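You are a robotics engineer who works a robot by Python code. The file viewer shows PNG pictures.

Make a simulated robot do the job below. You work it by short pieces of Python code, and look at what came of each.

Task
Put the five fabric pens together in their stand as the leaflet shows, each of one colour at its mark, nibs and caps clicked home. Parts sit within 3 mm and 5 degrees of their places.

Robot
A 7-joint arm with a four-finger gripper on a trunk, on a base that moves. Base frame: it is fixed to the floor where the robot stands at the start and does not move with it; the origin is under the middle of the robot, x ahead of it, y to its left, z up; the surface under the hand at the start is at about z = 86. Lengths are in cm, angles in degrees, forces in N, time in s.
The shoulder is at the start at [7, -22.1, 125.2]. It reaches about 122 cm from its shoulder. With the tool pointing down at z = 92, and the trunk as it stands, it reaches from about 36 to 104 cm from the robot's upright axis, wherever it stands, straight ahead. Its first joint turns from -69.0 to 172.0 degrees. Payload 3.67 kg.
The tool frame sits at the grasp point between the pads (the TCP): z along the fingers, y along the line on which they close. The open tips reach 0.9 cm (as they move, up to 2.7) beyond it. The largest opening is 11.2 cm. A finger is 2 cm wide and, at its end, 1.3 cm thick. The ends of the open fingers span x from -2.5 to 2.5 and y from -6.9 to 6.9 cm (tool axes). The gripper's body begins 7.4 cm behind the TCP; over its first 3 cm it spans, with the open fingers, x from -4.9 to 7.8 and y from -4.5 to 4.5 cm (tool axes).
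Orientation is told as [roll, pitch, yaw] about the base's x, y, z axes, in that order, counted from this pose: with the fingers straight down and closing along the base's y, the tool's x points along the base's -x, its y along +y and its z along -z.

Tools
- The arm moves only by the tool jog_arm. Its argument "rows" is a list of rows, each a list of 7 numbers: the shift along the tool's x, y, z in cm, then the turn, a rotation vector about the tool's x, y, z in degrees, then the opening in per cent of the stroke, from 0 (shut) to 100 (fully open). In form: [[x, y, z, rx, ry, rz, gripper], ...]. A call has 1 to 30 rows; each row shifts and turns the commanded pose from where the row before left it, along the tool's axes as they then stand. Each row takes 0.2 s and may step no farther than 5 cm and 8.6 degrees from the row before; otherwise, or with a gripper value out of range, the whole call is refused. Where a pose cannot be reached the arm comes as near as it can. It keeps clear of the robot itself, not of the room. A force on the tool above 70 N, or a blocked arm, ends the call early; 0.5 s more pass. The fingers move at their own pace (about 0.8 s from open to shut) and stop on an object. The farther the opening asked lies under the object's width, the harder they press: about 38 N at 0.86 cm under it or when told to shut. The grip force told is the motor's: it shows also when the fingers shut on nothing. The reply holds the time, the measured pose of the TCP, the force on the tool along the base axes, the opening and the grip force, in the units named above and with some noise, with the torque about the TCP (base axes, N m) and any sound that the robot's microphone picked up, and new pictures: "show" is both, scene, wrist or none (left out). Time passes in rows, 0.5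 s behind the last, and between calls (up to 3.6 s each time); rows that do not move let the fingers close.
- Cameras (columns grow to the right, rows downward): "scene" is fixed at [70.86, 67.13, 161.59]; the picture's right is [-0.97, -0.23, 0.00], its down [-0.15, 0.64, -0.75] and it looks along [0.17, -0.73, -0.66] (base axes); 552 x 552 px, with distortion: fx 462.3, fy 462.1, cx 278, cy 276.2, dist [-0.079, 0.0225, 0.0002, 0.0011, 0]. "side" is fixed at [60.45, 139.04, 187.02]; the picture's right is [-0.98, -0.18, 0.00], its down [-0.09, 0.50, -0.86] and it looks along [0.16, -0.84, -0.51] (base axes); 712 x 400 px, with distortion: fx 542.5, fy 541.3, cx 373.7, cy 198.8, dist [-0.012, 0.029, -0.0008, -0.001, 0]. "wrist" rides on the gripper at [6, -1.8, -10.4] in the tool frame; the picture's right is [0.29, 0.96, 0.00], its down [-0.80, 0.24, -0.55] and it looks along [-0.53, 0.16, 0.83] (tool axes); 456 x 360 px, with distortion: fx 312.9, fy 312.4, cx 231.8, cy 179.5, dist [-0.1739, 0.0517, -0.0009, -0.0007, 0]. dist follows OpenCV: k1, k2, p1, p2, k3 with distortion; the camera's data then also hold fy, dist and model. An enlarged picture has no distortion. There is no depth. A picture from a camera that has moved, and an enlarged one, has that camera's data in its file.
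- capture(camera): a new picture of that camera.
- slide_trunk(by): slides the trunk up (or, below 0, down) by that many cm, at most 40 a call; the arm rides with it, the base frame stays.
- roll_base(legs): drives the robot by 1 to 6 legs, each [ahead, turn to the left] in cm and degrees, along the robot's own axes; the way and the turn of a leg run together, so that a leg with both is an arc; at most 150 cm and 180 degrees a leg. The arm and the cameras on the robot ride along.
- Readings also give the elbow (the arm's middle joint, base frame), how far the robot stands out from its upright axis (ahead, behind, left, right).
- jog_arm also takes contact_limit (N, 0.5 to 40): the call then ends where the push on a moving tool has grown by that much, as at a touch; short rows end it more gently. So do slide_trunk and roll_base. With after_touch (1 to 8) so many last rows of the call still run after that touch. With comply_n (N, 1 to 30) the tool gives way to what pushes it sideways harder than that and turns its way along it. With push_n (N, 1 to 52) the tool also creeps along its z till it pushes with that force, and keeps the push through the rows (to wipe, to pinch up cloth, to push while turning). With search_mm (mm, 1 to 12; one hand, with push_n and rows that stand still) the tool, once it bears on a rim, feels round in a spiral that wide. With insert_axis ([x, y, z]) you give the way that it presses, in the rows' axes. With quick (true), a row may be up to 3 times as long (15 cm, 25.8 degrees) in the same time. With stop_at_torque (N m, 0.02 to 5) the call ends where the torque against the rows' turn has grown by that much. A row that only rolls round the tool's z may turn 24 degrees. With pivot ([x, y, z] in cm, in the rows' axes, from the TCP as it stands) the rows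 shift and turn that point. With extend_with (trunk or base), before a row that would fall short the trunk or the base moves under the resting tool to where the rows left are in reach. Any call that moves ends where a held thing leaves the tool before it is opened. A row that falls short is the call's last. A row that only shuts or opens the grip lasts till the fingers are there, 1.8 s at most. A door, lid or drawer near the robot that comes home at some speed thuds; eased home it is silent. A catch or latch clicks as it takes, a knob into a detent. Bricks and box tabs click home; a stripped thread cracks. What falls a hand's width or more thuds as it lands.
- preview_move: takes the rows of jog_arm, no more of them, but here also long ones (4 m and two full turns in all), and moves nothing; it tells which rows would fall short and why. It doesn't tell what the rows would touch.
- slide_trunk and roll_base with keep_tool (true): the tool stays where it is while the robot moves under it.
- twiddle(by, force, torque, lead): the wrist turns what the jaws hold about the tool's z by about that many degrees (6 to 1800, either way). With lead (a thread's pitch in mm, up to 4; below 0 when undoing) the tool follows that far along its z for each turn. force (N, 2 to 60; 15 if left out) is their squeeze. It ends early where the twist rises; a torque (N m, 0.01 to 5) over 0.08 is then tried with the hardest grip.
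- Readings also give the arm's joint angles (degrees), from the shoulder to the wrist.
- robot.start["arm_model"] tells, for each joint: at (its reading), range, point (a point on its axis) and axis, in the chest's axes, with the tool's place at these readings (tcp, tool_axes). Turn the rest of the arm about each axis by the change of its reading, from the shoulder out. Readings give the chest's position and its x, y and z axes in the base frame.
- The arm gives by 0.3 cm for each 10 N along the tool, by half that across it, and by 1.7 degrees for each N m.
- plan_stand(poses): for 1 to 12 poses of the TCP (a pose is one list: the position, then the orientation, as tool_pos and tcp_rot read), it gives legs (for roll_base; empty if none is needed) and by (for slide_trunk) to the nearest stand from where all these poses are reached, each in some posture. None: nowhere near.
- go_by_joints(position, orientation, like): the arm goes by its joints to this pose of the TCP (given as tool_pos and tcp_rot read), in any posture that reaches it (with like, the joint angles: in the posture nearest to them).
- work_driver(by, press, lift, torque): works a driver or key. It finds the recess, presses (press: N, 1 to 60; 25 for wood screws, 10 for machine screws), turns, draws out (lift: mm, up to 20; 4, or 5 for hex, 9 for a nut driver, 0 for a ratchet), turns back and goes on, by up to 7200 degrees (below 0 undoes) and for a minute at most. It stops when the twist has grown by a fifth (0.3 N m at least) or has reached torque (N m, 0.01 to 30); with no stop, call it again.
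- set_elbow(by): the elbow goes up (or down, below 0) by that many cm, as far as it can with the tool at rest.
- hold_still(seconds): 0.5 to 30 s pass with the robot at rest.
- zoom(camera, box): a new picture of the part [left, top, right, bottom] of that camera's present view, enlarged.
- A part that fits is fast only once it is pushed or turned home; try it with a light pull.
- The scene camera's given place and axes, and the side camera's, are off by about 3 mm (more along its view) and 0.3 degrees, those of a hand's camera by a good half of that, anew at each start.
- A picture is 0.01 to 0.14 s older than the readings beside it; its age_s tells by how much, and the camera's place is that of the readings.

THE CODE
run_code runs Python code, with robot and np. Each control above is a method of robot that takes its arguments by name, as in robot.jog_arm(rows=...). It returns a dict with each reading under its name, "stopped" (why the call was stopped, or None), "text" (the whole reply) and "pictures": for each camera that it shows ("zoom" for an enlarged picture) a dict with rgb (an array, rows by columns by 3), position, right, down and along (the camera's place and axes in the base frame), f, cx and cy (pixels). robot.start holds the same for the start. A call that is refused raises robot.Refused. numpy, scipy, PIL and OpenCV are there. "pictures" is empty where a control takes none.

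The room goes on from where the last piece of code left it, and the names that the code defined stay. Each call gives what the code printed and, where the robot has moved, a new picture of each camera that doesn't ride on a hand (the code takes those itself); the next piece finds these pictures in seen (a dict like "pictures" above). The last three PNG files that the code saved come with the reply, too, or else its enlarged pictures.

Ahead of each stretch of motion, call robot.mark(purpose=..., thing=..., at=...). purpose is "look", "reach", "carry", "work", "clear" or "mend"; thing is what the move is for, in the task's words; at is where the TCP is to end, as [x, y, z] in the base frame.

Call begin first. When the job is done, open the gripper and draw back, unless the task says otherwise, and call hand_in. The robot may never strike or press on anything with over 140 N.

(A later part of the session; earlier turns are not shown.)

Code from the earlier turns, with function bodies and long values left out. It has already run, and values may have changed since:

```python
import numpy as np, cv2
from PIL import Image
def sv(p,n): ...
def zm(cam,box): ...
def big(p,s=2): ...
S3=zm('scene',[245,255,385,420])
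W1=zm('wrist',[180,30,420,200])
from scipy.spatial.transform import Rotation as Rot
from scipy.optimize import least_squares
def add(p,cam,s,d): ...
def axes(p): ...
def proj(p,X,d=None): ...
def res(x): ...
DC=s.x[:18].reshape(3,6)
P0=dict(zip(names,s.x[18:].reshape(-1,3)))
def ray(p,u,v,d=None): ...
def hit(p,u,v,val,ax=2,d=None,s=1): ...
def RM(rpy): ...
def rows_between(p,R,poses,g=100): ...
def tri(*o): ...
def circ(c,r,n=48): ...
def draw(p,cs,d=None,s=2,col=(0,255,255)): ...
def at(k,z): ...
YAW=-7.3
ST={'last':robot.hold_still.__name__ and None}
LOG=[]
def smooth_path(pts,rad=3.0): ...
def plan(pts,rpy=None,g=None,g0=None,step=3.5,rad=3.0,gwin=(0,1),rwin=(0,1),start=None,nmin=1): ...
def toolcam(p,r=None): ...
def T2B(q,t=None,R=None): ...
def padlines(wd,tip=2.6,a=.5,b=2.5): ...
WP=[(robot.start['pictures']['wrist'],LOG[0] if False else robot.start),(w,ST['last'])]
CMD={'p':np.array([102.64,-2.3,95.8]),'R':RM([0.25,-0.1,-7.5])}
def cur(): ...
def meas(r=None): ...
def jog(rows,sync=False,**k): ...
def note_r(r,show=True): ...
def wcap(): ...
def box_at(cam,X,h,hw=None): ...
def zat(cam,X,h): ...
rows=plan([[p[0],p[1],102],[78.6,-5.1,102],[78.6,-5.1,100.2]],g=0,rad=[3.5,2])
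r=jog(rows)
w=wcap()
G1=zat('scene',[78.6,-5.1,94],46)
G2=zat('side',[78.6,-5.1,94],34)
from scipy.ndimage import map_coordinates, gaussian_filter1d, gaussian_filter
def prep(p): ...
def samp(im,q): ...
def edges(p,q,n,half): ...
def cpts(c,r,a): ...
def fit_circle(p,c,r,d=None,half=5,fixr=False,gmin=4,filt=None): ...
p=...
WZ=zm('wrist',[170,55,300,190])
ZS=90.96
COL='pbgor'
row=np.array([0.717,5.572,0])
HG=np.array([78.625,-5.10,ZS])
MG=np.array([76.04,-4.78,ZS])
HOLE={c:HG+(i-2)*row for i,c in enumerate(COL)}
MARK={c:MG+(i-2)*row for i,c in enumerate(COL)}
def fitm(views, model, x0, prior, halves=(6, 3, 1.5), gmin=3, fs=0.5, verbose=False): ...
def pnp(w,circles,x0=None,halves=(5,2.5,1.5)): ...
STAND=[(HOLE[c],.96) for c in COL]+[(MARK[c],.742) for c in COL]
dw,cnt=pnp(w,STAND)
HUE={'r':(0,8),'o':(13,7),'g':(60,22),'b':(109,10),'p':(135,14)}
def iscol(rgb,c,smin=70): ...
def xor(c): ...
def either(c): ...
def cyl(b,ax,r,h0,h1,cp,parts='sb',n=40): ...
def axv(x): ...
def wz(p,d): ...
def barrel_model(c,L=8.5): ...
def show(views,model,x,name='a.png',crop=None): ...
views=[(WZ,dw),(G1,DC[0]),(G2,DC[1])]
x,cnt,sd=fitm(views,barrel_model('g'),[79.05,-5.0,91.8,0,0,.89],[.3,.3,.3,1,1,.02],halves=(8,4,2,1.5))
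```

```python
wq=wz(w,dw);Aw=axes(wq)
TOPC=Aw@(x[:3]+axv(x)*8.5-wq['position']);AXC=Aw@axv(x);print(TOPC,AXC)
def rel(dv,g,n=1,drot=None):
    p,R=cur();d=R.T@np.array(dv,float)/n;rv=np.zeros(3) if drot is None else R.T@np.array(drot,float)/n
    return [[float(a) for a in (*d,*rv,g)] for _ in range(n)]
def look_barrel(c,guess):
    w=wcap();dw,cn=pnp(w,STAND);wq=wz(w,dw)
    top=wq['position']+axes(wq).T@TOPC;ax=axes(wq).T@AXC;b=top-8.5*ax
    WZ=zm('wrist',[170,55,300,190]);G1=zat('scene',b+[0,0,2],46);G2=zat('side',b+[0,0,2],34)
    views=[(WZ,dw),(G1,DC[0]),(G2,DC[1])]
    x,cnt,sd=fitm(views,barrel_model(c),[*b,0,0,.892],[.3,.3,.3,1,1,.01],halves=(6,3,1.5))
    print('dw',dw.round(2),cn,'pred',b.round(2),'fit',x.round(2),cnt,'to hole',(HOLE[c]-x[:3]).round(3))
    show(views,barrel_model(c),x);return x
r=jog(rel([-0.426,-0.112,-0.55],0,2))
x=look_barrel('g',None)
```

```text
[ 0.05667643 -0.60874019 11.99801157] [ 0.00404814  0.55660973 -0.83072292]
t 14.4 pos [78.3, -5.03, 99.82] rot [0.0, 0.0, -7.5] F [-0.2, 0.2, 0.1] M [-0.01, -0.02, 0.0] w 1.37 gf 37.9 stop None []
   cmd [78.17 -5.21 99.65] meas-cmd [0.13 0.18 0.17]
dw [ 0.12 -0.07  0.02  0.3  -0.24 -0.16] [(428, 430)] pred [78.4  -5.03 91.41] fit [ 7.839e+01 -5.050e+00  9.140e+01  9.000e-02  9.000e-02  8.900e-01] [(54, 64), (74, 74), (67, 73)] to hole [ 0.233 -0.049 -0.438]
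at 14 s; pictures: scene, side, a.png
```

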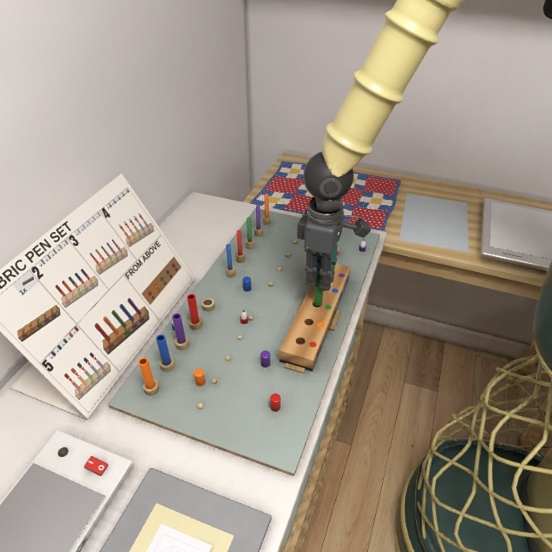

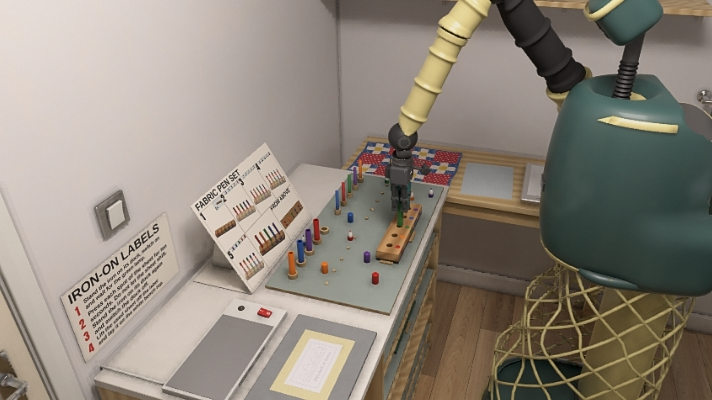

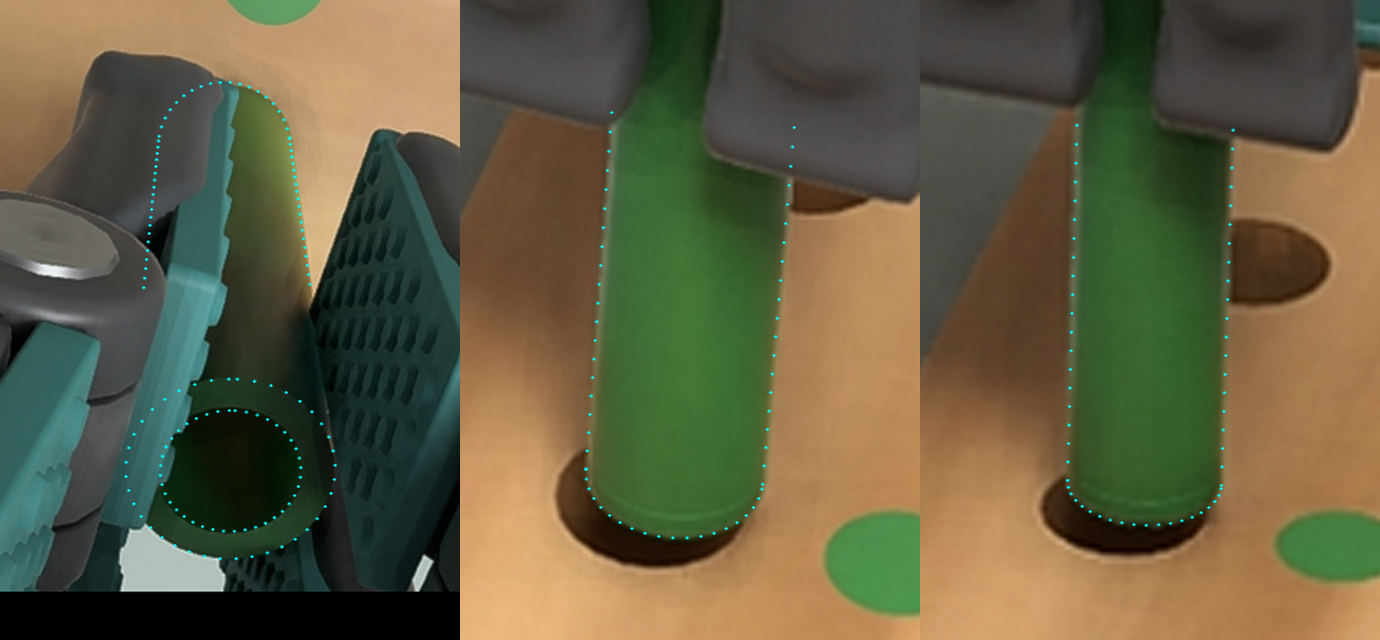

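```python
CMD['p']+=np.array([0.2,0.15,0.15])
rows=rel([0.233,-0.049,-0.1],0,1)+rel([0,0,0],0,1)+rel([0,0,-0.5],0,2)+rel([0,0,-2.4],0,5)+rel([0,0,-0.6],0,4)
r=jog(rows,contact_limit=6);print(r['text'][:300])
x=look_barrel('g',None)
```

```text
t 17.1 pos [78.56, -5.04, 96.93] rot [0.1, 0.0, -7.5] F [-0.2, 0.6, 1.1] M [-0.02, -0.03, 0.02] w 1.37 gf 38.4 stop stopped in row 11: the force on the tool changed by as much as was asked; the commanded pose now lies on the row's line, as far along as the tool got [('stopped in row 11', "the force on the tool changed by as much as was asked; the commanded pose now lies on the row's line, as far along as the tool got")]
   cmd [78.56 -5.04 96.93] meas-cmd [0. 0. 0.]
clock: 17.1
tool_pos: [78.56, -5.04, 96.93]
tcp_rot: [0.1, 0.0, -7.5]
contact_force: [-0.2, 0.6, 1.1]
moment: [-0.02, -0.03, 0.02]
grip_width: 1.37
grasp_force: 38.4
joint angles: [141.7, -12.3, 12.9, 119.8, 4.8, -20.3, 20.7]
elbow: [59.59, -9.92, 163.06]
joints allow a turn about the tool's z of: [
dw [ 0.12 -0.12  0.03  0.13 -0.18 -0.04] [(449, 455)] pred [78.63 -5.18 88.43] fit [78.71 -5.2  88.67 -1.5  -0.18  0.86] [(100, 106), (17, 18), (25, 25)] to hole [-0.082  0.102  2.287]
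at 17 s; pictures: scene, side, a.png
```

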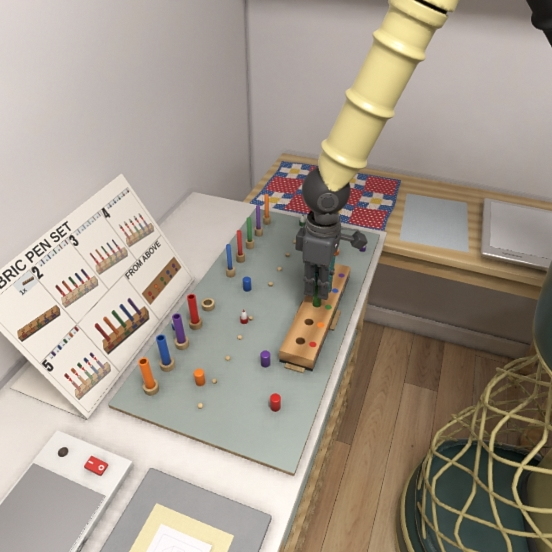

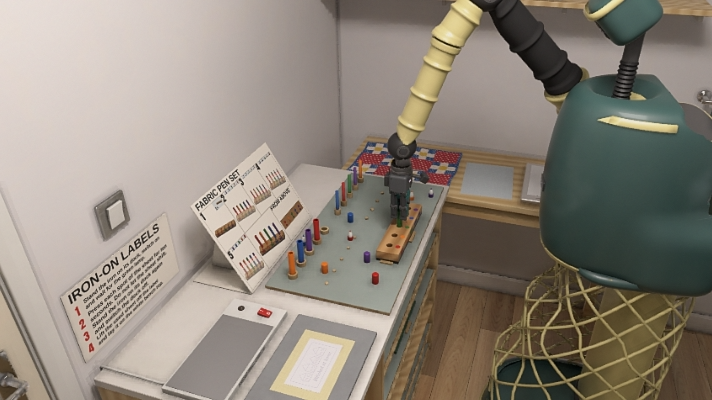

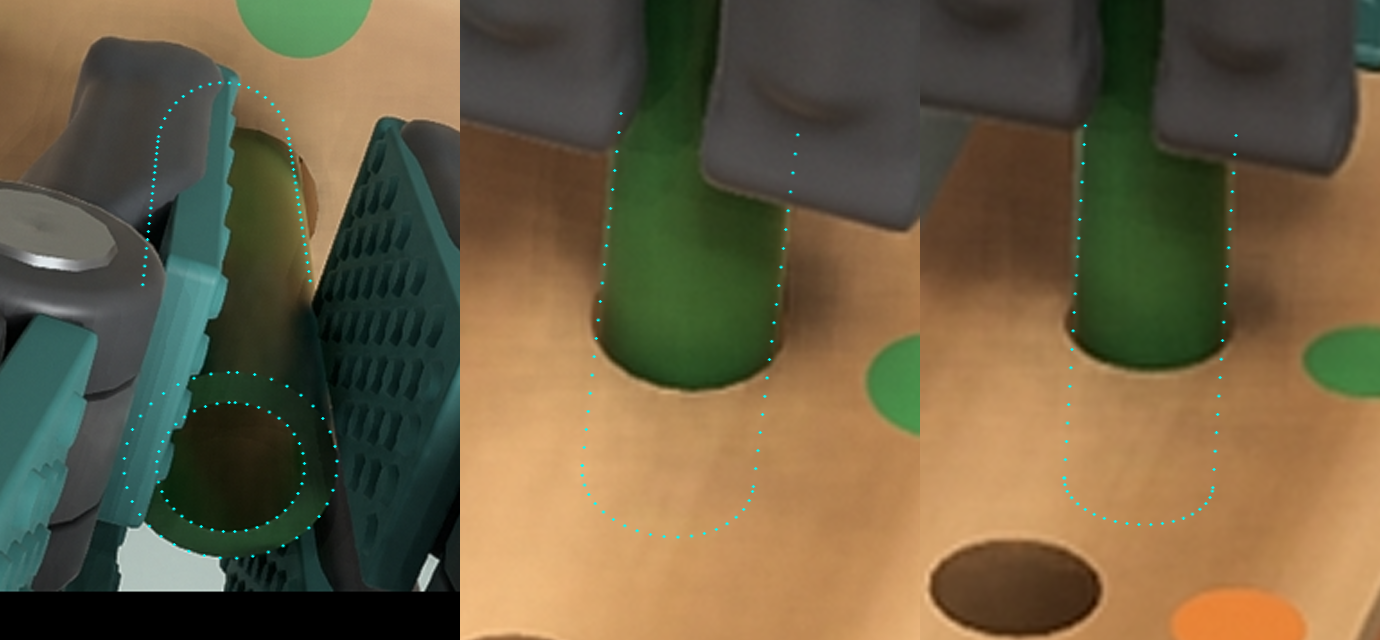

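```python
w=wcap();dw,cn=pnp(w,STAND)
for c in 'bo':
    Z=zat('wrist',HOLE[c],30)
    cs=[circ(HOLE[c],.96)]+[circ(HOLE[c]-[0,0,dz],.96) for dz in (2.5,3.0)]
    Image.fromarray(draw(Z,cs,dw,s=2)).save('a.png' if c=='b' else 'b.png')
```

```text
at 17 s; pictures: a.png, b.png
```

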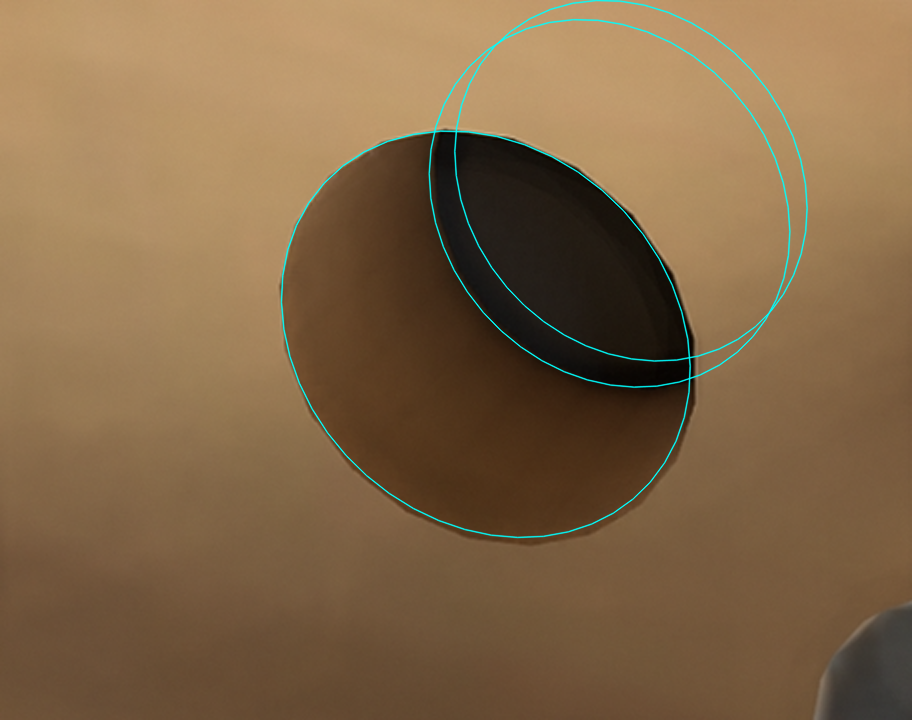

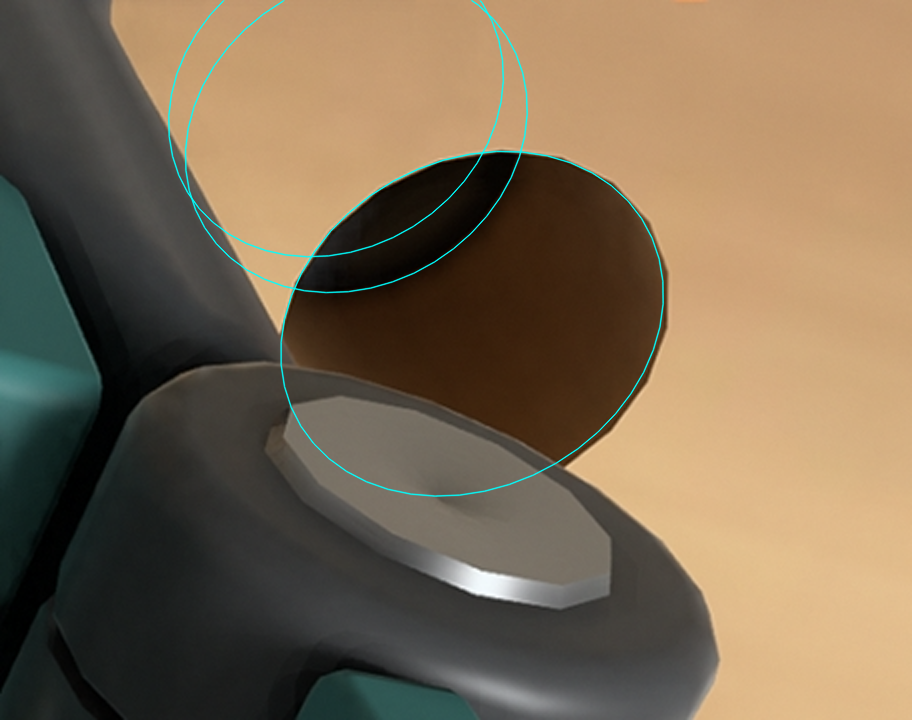

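```python
CMD['p']=np.array([78.62,-5.13,96.93]);CMD['R']=RM([0,0,YAW-0.1])
def jog(rows,**k):
    ST['g']=rows[-1][6];p0,R_=cur()
    r=note_r(robot.jog_arm(rows=rows,**k))
    P=[p0];Rs=[R_]
    for q in rows: P.append(P[-1]+Rs[-1]@np.array(q[:3]));Rs.append(Rs[-1]@Rot.from_rotvec(q[3:6],degrees=True).as_matrix())
    m=meas(r)[0]+OFF
    if r['stopped'] or 'push_n' in k:
        import re
        mm=re.search(r'row (\d+)',r['stopped'] or '');i=int(mm.group(1)) if mm else len(rows)
        i=min(i,len(rows));CMD['p']=np.array([P[i][0],P[i][1],m[2]]);CMD['R']=Rs[i]
        if np.linalg.norm(CMD['p']-m)>0.4: CMD['p']=m
    else: CMD['p'],CMD['R']=P[-1],Rs[-1]
    print('   cmd',CMD['p'].round(2),'meas-cmd',(m-CMD['p']).round(2))
    return r
OFF=np.array([0.07,-0.04,0.08])
def note_r(r,show=True):
    ST['last']=r;LOG.append({k:v for k,v in r.items() if k!='pictures'})
    if show: print('t',r['clock'],'pos',r['tool_pos'],'rot',r['tcp_rot'],'F',r['contact_force'],'M',r['moment'],'w',r['grip_width'],'gf',r['grasp_force'],'stop',(r['stopped'] or '')[:60],[(k,r[k]) for k in r if k not in robot.start and k!='pictures' and 'joints allow' not in k and 'stopped in' not in k])
    return r
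P0['nb']=np.array([107.38,5.56,91.05])
OBS={}
for c in COL:
    OBS['b'+c]=(P0['b'+c][:2],.9,95.9);OBS['f'+c]=(P0['f'+c][:2],.55,96.45);OBS['c'+c]=(P0['c'+c][:2],.97,90.4);OBS['n'+c]=(P0['n'+c][:2],.9,91.1)
    OBS['Hb'+c]=(P0['b'+c][:2],1.45,88.85);OBS['Hf'+c]=(P0['f'+c][:2],1.1,89.35)
for i in range(1,11): OBS['p%d'%i]=(P0['p%d'%i][:2],.5,87.8)
def clearance(rows,held=None,skip=(),g0=None):
    # held=(x offset in tool, radius, length below TCP)
    p,R=cur();out={};g=ST['g'] if g0 is None else g0
    for q in rows:
        for f in (.25,.5,.75,1):
            t=p+R@np.array(q[:3])*f;Rr=R@Rot.from_rotvec(np.array(q[3:6])*f,degrees=True).as_matrix();wd=max(.112*max(q[6],g),1.4)
            for k,(c,rr,top) in OBS.items():
                if k in skip: continue
                l=Rr.T@np.array([c[0]-t[0],c[1]-t[1],0])
                bx=lambda x0,x1,hy,zb: max(np.hypot(max(x0-l[0],l[0]-x1,0),max(abs(l[1])-hy,0))-rr,zb-top)
                dd=min(bx(-2.5,2.5,wd/2+1.4,t[2]-2.7),bx(-2.6,2.6,wd/2+2.0,t[2]+1.5),bx(-3,3,4.3,t[2]+4.5),bx(-4.9,8,4.5,t[2]+7.4))
                if held: dd=min(dd,max(np.hypot(l[0]-held[0],l[1])-rr-held[1],t[2]-held[2]-top))
                out[k]=min(out.get(k,99),dd)
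        p=p+R@np.array(q[:3]);R=R@Rot.from_rotvec(q[3:6],degrees=True).as_matrix();g=q[6]
    o=sorted(out.items(),key=lambda a:a[1])[:3];print('   clear',[(k,round(v,2)) for k,v in o]);return o[0][1]
Z0=lambda g,n=1:[[0.,0,0,0,0,0,float(g)] for _ in range(n)]
def ease_tail(rows):
    # split the last row so that the hand comes in gently
    l=rows[-1];return rows[:-1]+[[a*f for a in l[:6]]+[l[6]] for f in(.65,.35)]
def fetch_barrel(c,prev):
    B=P0['b'+c];p,_=cur()
    robot.mark(purpose='clear',thing=NAME[prev]+' barrel',at=[float(p[0]),float(p[1]),101.])
    jog(Z0(34))
    robot.mark(purpose='reach',thing=NAME[c]+' barrel',at=[float(B[0]),float(B[1]),95.88])
    rows=ease_tail(plan([[p[0],p[1],102.5],[B[0],B[1],102.5],[B[0],B[1],95.88]],g=34,rad=3.0))+Z0(34)+Z0(0)
    assert clearance(rows,skip=('b'+c,'b'+prev))>0.3
    r=jog(rows);assert not r['stopped'] and 1.2<r['grip_width']<1.55
def carry_barrel(c):
    p,_=cur();H=HOLE[c]
    robot.mark(purpose='carry',thing=NAME[c]+' barrel',at=[float(H[0]),float(H[1]),96.9])
    via=[[H[0]+7,H[1]-.9,102]] if VIA else []
    rows=ease_tail(plan([[p[0],p[1],102]]+via+[[H[0],H[1],102],[H[0],H[1],100.1]],g=0,rad=[3.5]+[6]*len(via)+[1.8]))+Z0(0,2)
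    assert clearance(rows,held=(0,.9,8.5),skip=('b'+c,'Hb'+c))>0.8
    r=jog(rows);assert not r['stopped']
    return look_barrel(c,None)
NAME=dict(p='purple',b='blue',g='green',o='orange',r='red')
np.set_printoptions(suppress=True,linewidth=160)
OBS['bg']=(HOLE['g'][:2],.9,96.9)
VIA=False
fetch_barrel('p','g');x=carry_barrel('p')
```

```text
t 17.6 pos [78.57, -5.06, 96.87] rot [0.1, 0.1, -7.5] F [0.8, 0.3, -0.4] M [0.02, -0.02, -0.01] w 3.77 gf 0.1 stop  [('mean force', [-0.06, -0.1, 0.2])]
   cmd [78.62 -5.13 96.93] meas-cmd [0.02 0.03 0.02]
   clear [('bb', np.float64(1.48)), ('br', np.float64(1.48)), ('nb', np.float64(2.08))]
t 21.9 pos [104.23, 10.0, 95.75] rot [0.0, -0.1, -7.0] F [0.2, -1.0, -0.3] M [0.02, 0.01, -0.03] w 1.39 gf 38.1 stop  [('mean force', [-0.05, 0.16, 0.08])]
   cmd [104.31   9.77  95.88] meas-cmd [-0.01  0.19 -0.05]
   clear [('br', np.float64(2.0)), ('nb', np.float64(2.35)), ('nr', np.float64(2.4))]
t 25.9 pos [77.26, -16.27, 99.92] rot [0.1, -0.1, -7.0] F [-0.7, 0.3, -0.5] M [0.02, -0.01, 0.01] w 1.39 gf 38.1 stop  [('mean force', [0.06, 0.4, -0.21])]
   cmd [ 77.19 -16.24 100.1 ] meas-cmd [ 0.14 -0.07 -0.1 ]
dw [-0.02 -0.06  0.    0.2  -0.19 -0.08] [(290, 293)] pred [ 77.26 -16.33  91.58] fit [ 77.27 -16.2   91.77  -0.59  -0.86   0.88] [(62, 75), (54, 57), (56, 61)] to hole [-0.083 -0.046 -0.811]
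at 26 s; pictures: scene, side, a.png
```

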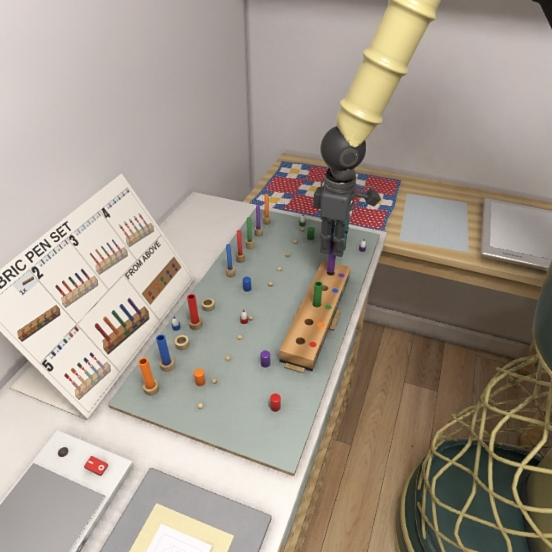

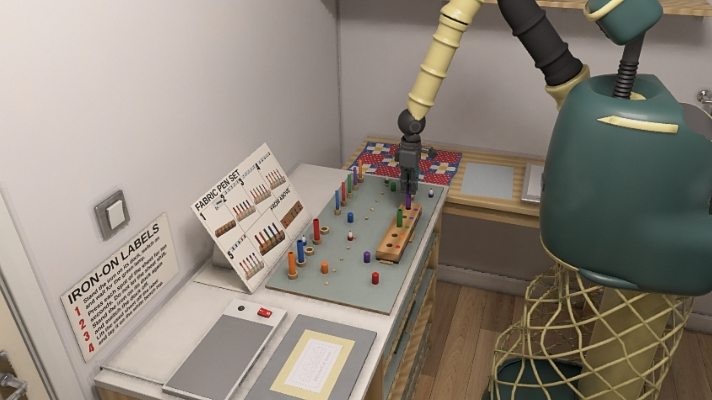

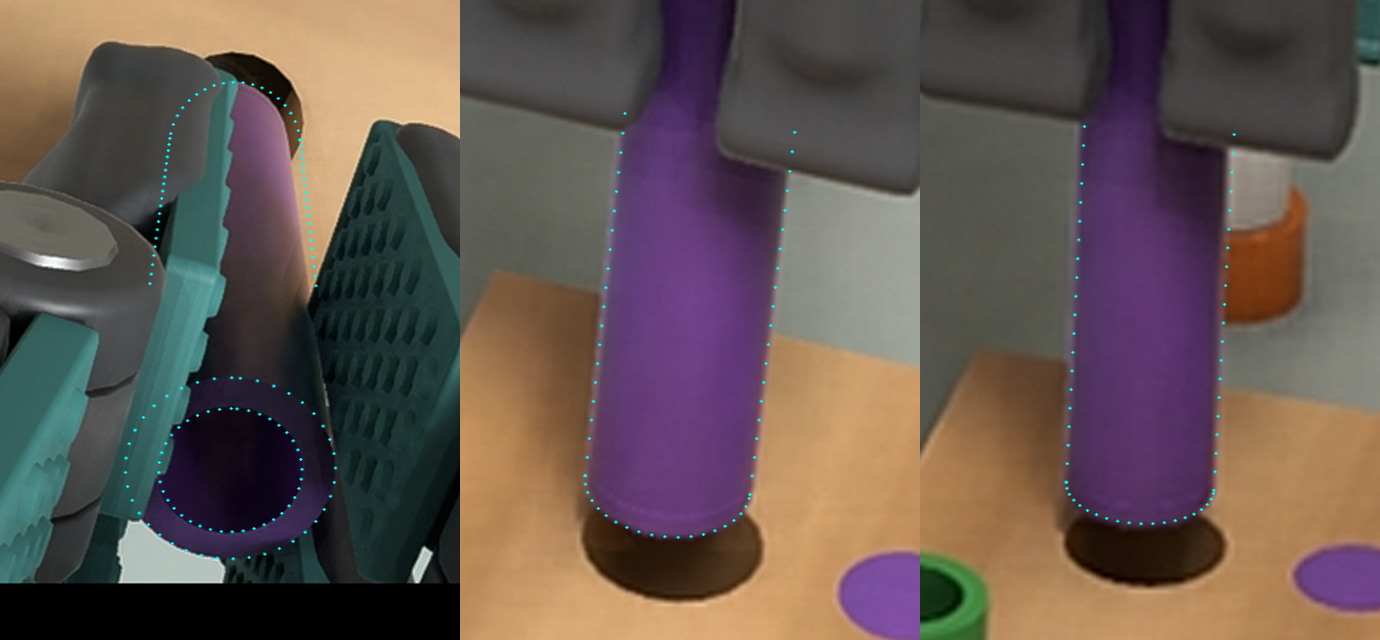

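```python
def barrel_model(c,L=8.5):
    def m(x,i,cp):
        b=x[:3];ax=axv(x)
        if i==0:
            s=cyl(b,ax,x[5],0,4.2,cp,'sb');right=s[0] if s[0][0,1]>s[1][0,1] else s[1]
            arc=s[2] if s[2][0,1]>s[2][-1,1] else s[2][::-1]
            return [(right,None),(arc[:19],None)]+[(q,None) for q in cyl(b,ax,x[5],0,L,cp,'t')+cyl(b,ax,.6,0,L,cp,'t')]
        return [(q,None) for q in cyl(b,ax,x[5],0,3.8,cp,'sb')]
    return m
def look_barrel(c,guess=None):
    w=wcap();dw,cn=pnp(w,STAND);wq=wz(w,dw)
    top=wq['position']+axes(wq).T@TOPC;ax=axes(wq).T@AXC;b=top-8.5*ax
    WZ=zm('wrist',[170,55,300,190]);G1=zat('scene',b+[0,0,2],46);G2=zat('side',b+[0,0,2],34)
    views=[(WZ,dw),(G1,DC[0]),(G2,DC[1])]
    x,cnt,sd=fitm(views,barrel_model(c),[*b,*np.degrees(ax[:2]),.895],[.15,.15,.2,.4,.4,.003],halves=(5,3,1.5))
    print('dw',dw.round(2),cn,'pred',b.round(2),np.degrees(ax[:2]).round(2),'fit',x.round(2),cnt,'to hole',(HOLE[c]-x[:3]).round(3))
    show(views,barrel_model(c),x);return x
x=look_barrel('p')
```

```text
dw [-0.02 -0.07 -0.    0.21 -0.19 -0.08] [(298, 299)] pred [ 77.26 -16.33  91.57] [-0.2   0.08] fit [ 77.29 -16.39  91.64  -0.22   0.5    0.89] [(92, 103), (82, 82), (68, 72)] to hole [-0.101  0.148 -0.683]
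at 26 s; pictures: a.png
```

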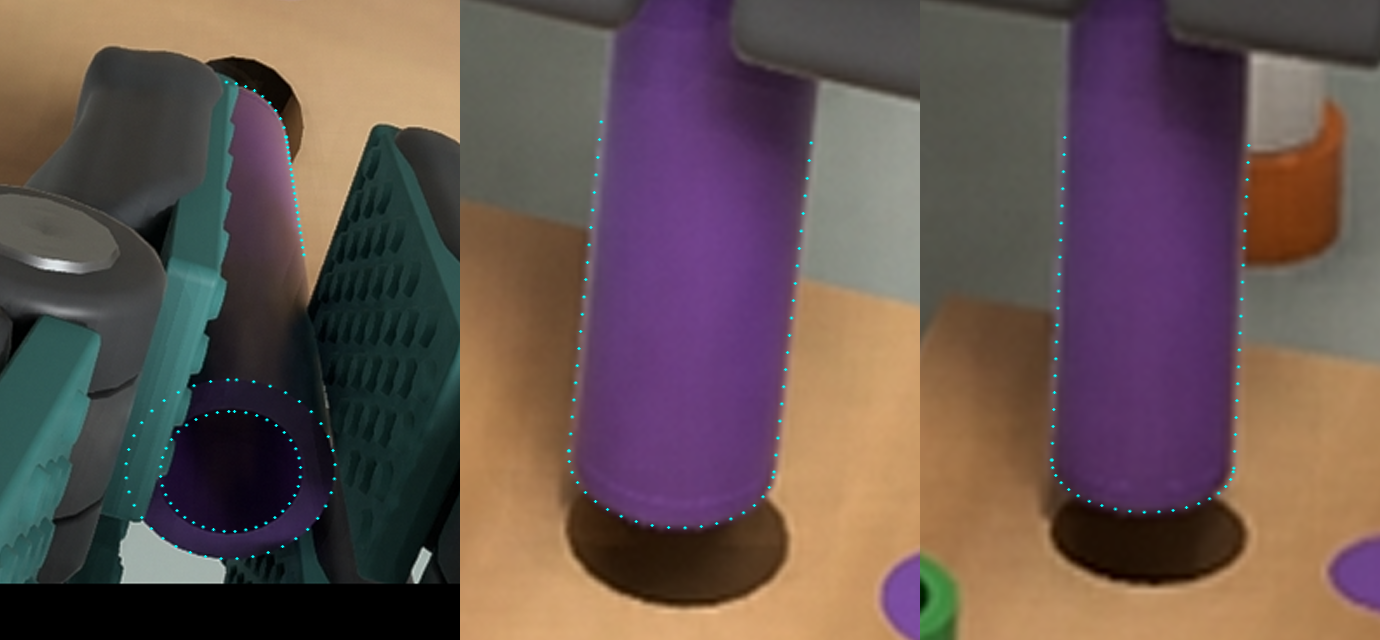

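```python
def insert_barrel(c,d):
    h=-d[2]
    rows=rel([d[0],d[1],-0.1],0,1)+rel([0,0,-(h-0.1+0.2)],0,3)+rel([0,0,-2.0],0,4)+rel([0,0,-0.75],0,4)
    z0=cur()[0][2]
    r=jog(rows,contact_limit=6)
    dep=z0-cur()[0][2]-h;print('depth',round(dep,2))
    w=wcap();dw,cn=pnp(w,STAND);wq=wz(w,dw);top=wq['position']+axes(wq).T@TOPC;print('ref',top.round(2),cn)
    return dep
dep=insert_barrel('p',[-0.09,0.13,-0.68])
```

```text
t 28.7 pos [77.13, -16.07, 96.77] rot [0.1, 0.0, -7.0] F [0.0, 0.2, 0.1] M [0.04, 0.05, 0.01] w 1.39 gf 37.8 stop stopped in row 12: the force on the tool changed by as much  []
   cmd [ 77.1  -16.11  96.85] meas-cmd [0.1 0.  0. ]
depth 2.57
ref [ 77.23 -16.16  96.85] [(228, 228)]
at 29 s; pictures: scene, side
```

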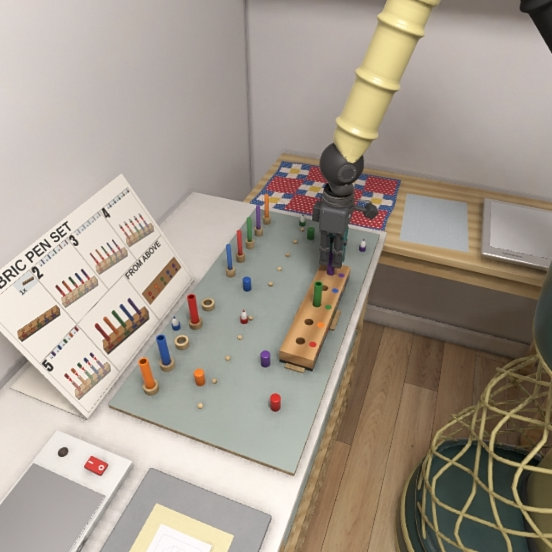

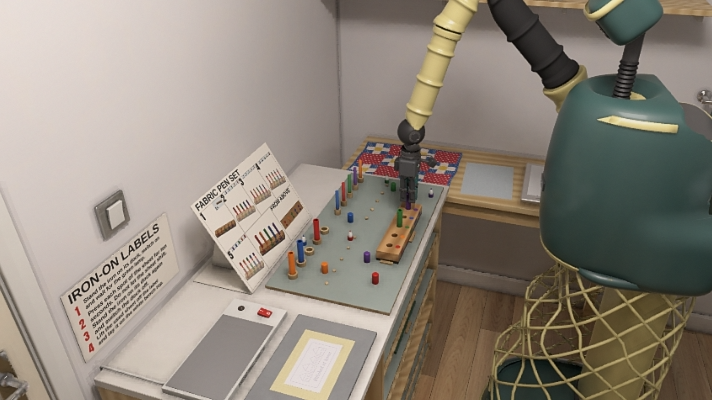

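```python
CMD['p']=np.array([77.2,-16.17,96.85]);CMD['R']=RM([0.08,0,-7.0])
OBS['bp']=(HOLE['p'][:2],.9,96.9)
fetch_barrel('b','p');x=carry_barrel('b')
```

```text
t 29.3 pos [77.15, -16.1, 96.74] rot [0.2, 0.1, -7.0] F [0.9, -0.3, -0.6] M [-0.02, -0.01, -0.01] w 3.76 gf 0.0 stop  [('mean force', [-0.27, 0.22, -0.07])]
   cmd [ 77.2  -16.17  96.85] meas-cmd [ 0.02  0.03 -0.03]
   clear [('bo', np.float64(1.48)), ('bg', np.float64(2.9)), ('br', np.float64(3.9))]
t 34.7 pos [105.2, 15.76, 95.72] rot [0.0, 0.0, -7.4] F [0.2, 0.0, 0.5] M [-0.04, 0.04, -0.02] w 1.4 gf 37.8 stop  [('mean force', [0.08, 0.19, 0.36])]
   cmd [105.08  15.76  95.88] meas-cmd [ 0.19 -0.04 -0.08]
   clear [('bg', np.float64(1.7)), ('bo', np.float64(2.33)), ('nr', np.float64(2.4))]
t 38.8 pos [77.79, -10.53, 100.04] rot [0.0, 0.0, -7.4] F [-0.6, 0.3, -0.9] M [-0.05, -0.02, 0.0] w 1.4 gf 37.9 stop  [('mean force', [-0.1, -0.08, -0.03])]
   cmd [ 77.91 -10.67 100.1 ] meas-cmd [-0.05  0.1   0.02]
dw [ 0.09 -0.21  0.23  0.22 -0.26 -0.12] [(398, 402)] pred [ 77.91 -10.65  91.62] [-0.04  0.06] fit [ 77.92 -10.66  91.74  -0.13   0.12   0.9 ] [(102, 108), (66, 67), (51, 55)] to hole [-0.009 -0.01  -0.785]
at 39 s; pictures: scene, side, a.png
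```

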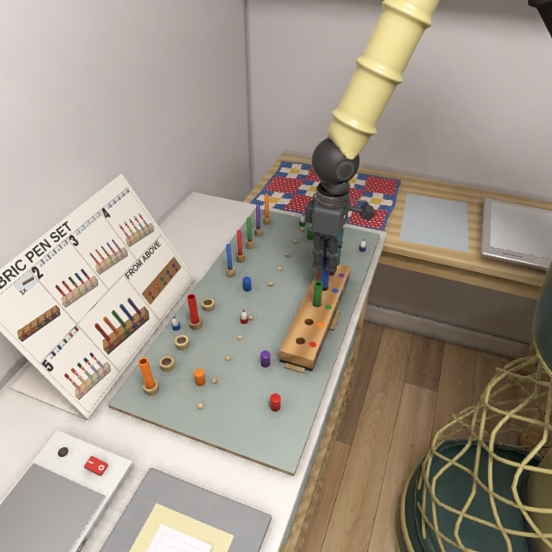

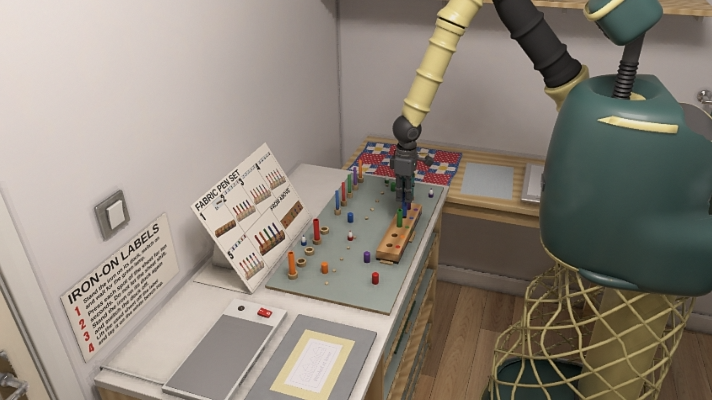

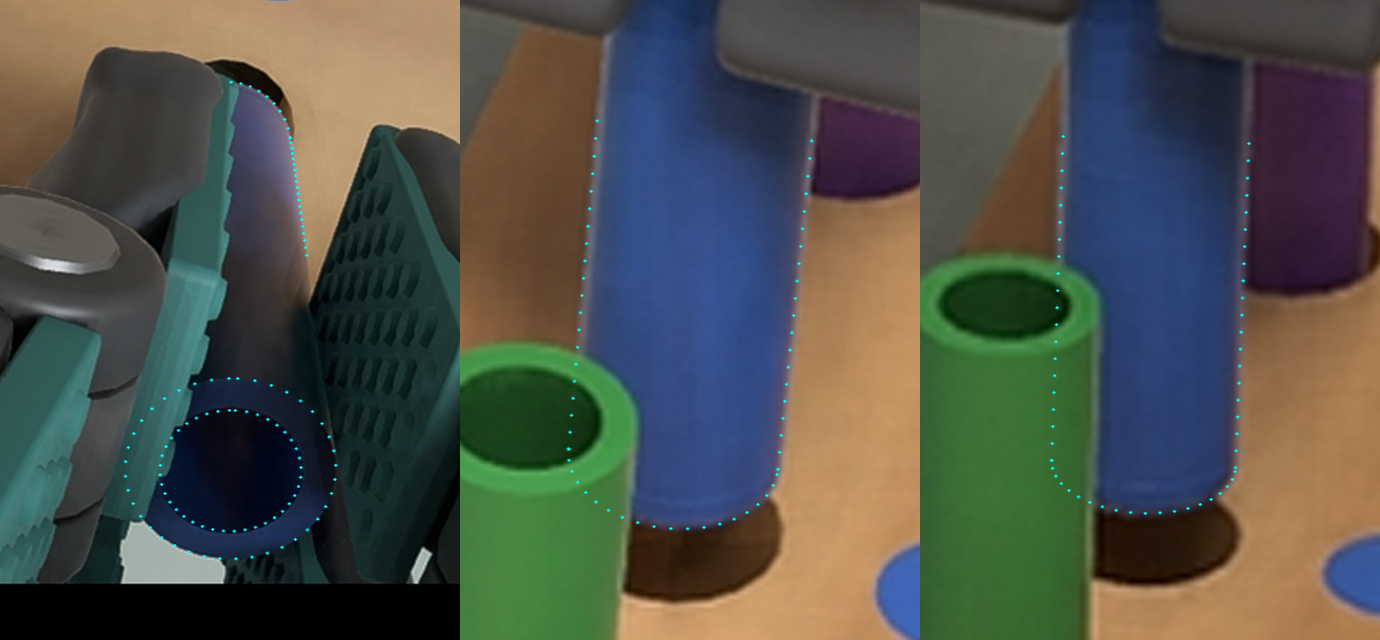

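```python
dep=insert_barrel('b',HOLE['b']-x[:3]);assert dep>2.35
OBS['bb']=(HOLE['b'][:2],.9,96.9)
fetch_barrel('o','b');x=carry_barrel('o')
```

```text
t 41.6 pos [77.87, -10.64, 96.69] rot [0.0, 0.0, -7.4] F [0.9, 0.0, 0.6] M [0.02, -0.02, -0.03] w 1.4 gf 38.0 stop stopped in row 12: the force on the tool changed by as much  []
   cmd [ 77.9  -10.68  96.77] meas-cmd [0.04 0.   0.  ]
depth 2.55
ref [ 77.89 -10.67  96.79] [(340, 345)]
t 42.2 pos [77.89, -10.66, 96.66] rot [0.0, 0.0, -7.4] F [-0.7, -0.8, -0.1] M [0.03, 0.0, 0.01] w 3.77 gf 0.1 stop  [('mean force', [-0.2, 0.23, 0.48])]
   cmd [ 77.9  -10.68  96.77] meas-cmd [ 0.06 -0.02 -0.03]
   clear [('bg', np.float64(1.25)), ('bp', np.float64(1.4)), ('Hbb', np.float64(4.33))]
t 47.6 pos [106.04, 21.67, 95.62] rot [0.0, 0.0, -7.4] F [0.6, 0.4, 0.1] M [0.01, 0.0, 0.01] w 1.44 gf 37.8 stop  [('mean force', [0.03, -0.02, 0.08])]
   cmd [105.86  21.64  95.88] meas-cmd [ 0.25 -0.01 -0.18]
   clear [('bg', np.float64(2.62)), ('co', np.float64(3.08)), ('cp', np.float64(3.1))]
t 51.5 pos [79.29, 0.63, 100.0] rot [0.0, 0.1, -7.4] F [0.9, -0.2, 0.7] M [-0.02, 0.01, 0.0] w 1.44 gf 37.6 stop  [('mean force', [-0.33, 0.42, -0.04])]
   cmd [ 79.34   0.47 100.1 ] meas-cmd [ 0.02  0.12 -0.02]
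dw [ 0.09 -0.03  0.05  0.11 -0.15 -0.13] [(309, 309)] pred [79.3   0.6  91.58] [0.03 0.05] fit [79.23  0.62 91.74  1.45 -0.36  0.89] [(109, 116), (76, 77), (82, 83)] to hole [ 0.115 -0.151 -0.78 ]
at 52 s; pictures: scene, side, a.png
```

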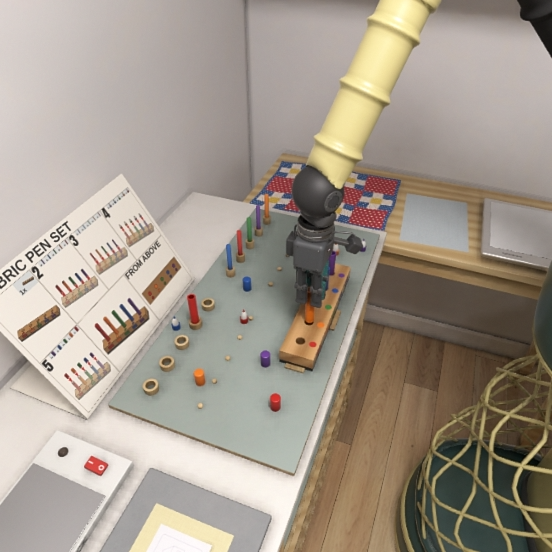

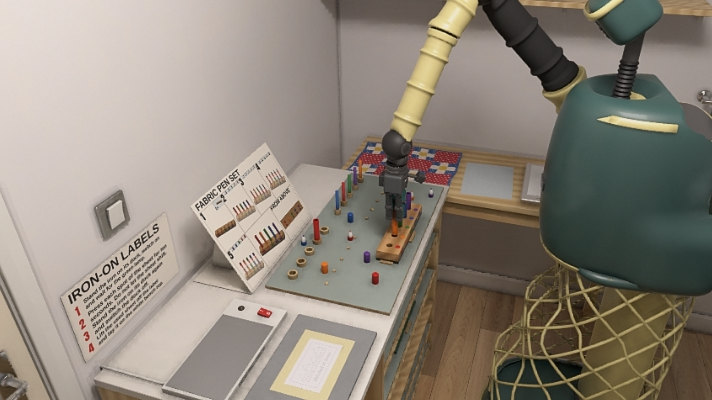

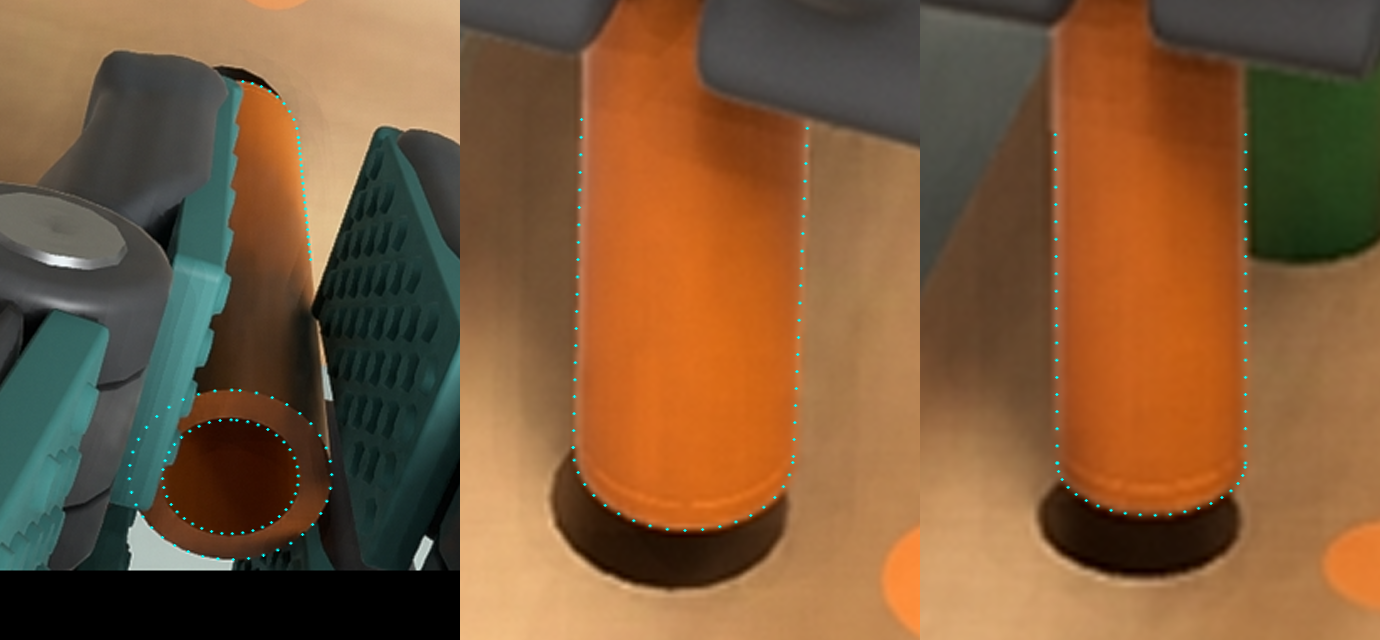

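```python
dep=insert_barrel('o',HOLE['o']-x[:3]+[-0.03,0.01,0]);assert dep>2.35
OBS['bo']=(HOLE['o'][:2],.9,96.9)
CMD['p']+=np.array([0.0,0.1,0])
P0['br']=P0['br']-[0.08,0,0]
fetch_barrel('r','o');x=carry_barrel('r')
```

```text
t 54.5 pos [79.34, 0.49, 96.74] rot [0.1, 0.1, -7.4] F [0.0, 0.6, 1.4] M [0.0, 0.01, -0.02] w 1.44 gf 38.1 stop stopped in row 12: the force on the tool changed by as much  []
   cmd [79.43  0.33 96.82] meas-cmd [-0.02  0.12  0.  ]
depth 2.5
ref [79.44  0.5  96.8 ] [(294, 296)]
t 55.1 pos [79.37, 0.48, 96.72] rot [0.0, 0.1, -7.4] F [0.3, 0.0, 0.6] M [0.0, 0.02, -0.05] w 3.8 gf 0.1 stop  [('mean force', [-0.51, 0.33, 0.41])]
   cmd [79.43  0.43 96.82] meas-cmd [ 0.01  0.01 -0.02]
   clear [('bg', np.float64(1.38)), ('nb', np.float64(2.08)), ('Hbp', np.float64(4.33))]
t 59.2 pos [103.5, 3.68, 95.68] rot [0.0, 0.1, -7.4] F [-0.1, 0.8, 1.1] M [-0.01, 0.03, -0.04] w 1.4 gf 38.0 stop  [('mean force', [-0.05, 0.18, 0.27])]
   cmd [103.49   3.78  95.88] meas-cmd [ 0.08 -0.14 -0.12]
   clear [('nb', np.float64(2.37)), ('bo', np.float64(2.62)), ('nr', np.float64(2.73))]
t 62.3 pos [80.08, 6.06, 99.93] rot [0.0, 0.1, -7.4] F [-0.8, 0.0, 0.3] M [0.0, 0.0, 0.06] w 1.4 gf 38.0 stop  [('mean force', [0.09, 0.0, -0.05])]
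   cmd [ 80.06   6.04 100.1 ] meas-cmd [ 0.09 -0.02 -0.09]
dw [ 0.09  0.01  0.02  0.08 -0.05 -0.1 ] [(207, 208)] pred [80.1   6.05 91.55] [0.1  0.24] fit [80.16  6.09 91.72 -0.37 -0.28  0.89] [(102, 124), (82, 83), (48, 62)] to hole [-0.101 -0.05  -0.765]
at 62 s; pictures: scene, side, a.png
```

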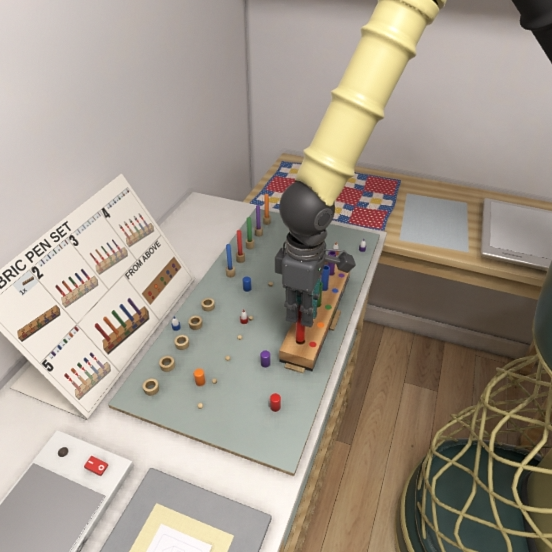

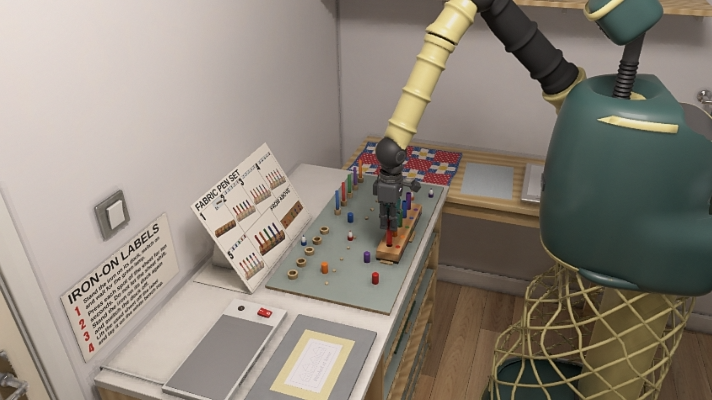

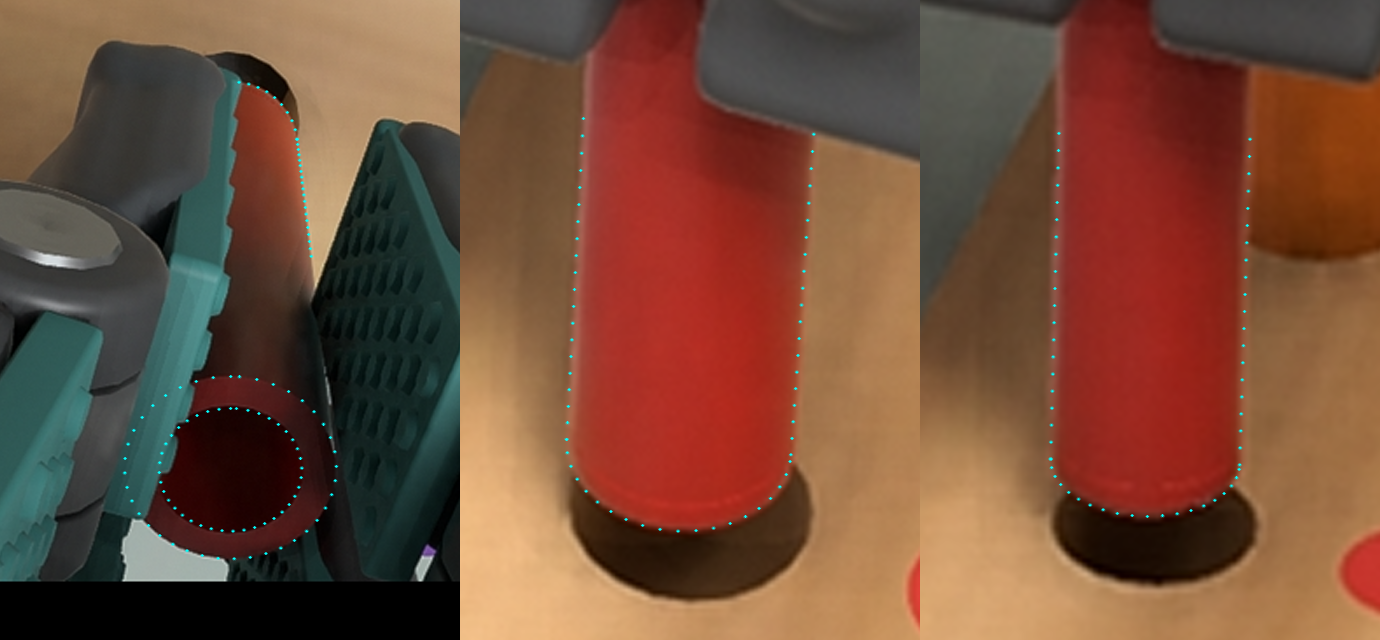

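```python
dep=insert_barrel('r',HOLE['r']-x[:3]+[0.01,0.01,0]);assert dep>2.35
OBS['br']=(HOLE['r'][:2],.9,96.9)
w3=WP[3][0];dw3,_=pnp(w3,STAND);wq3=wz(w3,dw3);ref3=wq3['position']+axes(wq3).T@TOPC
X=tri(ray(WZ,(683+.5)/3-.5,(213+.5)/3-.5,dw3),ray(G1,(661+.5)/2-.5,(408+.5)/2-.5,DC[0]),ray(G2,(783+.5)/2-.5,(300+.5)/2-.5,DC[1]))
print('tip corner in tool axes from ref',RM([0,0,-7.5]).T@(X-ref3))
A1=zat('scene',[100,-26,92],46);Image.fromarray(big(A1)).save('b.png')
A2=zat('scene',[107.4,5.6,89],30);Image.fromarray(big(A2)).save('c.png')
```

```text
t 65.3 pos [79.94, 5.97, 96.75] rot [0.0, 0.0, -7.4] F [-0.7, -0.1, 1.7] M [-0.01, 0.02, 0.02] w 1.4 gf 37.7 stop stopped in row 12: the force on the tool changed by as much  []
   cmd [79.97  6.   96.83] meas-cmd [ 0.04 -0.07  0.  ]
depth 2.51
ref [80.06  6.03 96.78] [(219, 220)]
tip corner in tool axes from ref [ 2.50614439 -0.65421735  2.4252539 ]
at 65 s; pictures: scene, side, b.png, c.png
```

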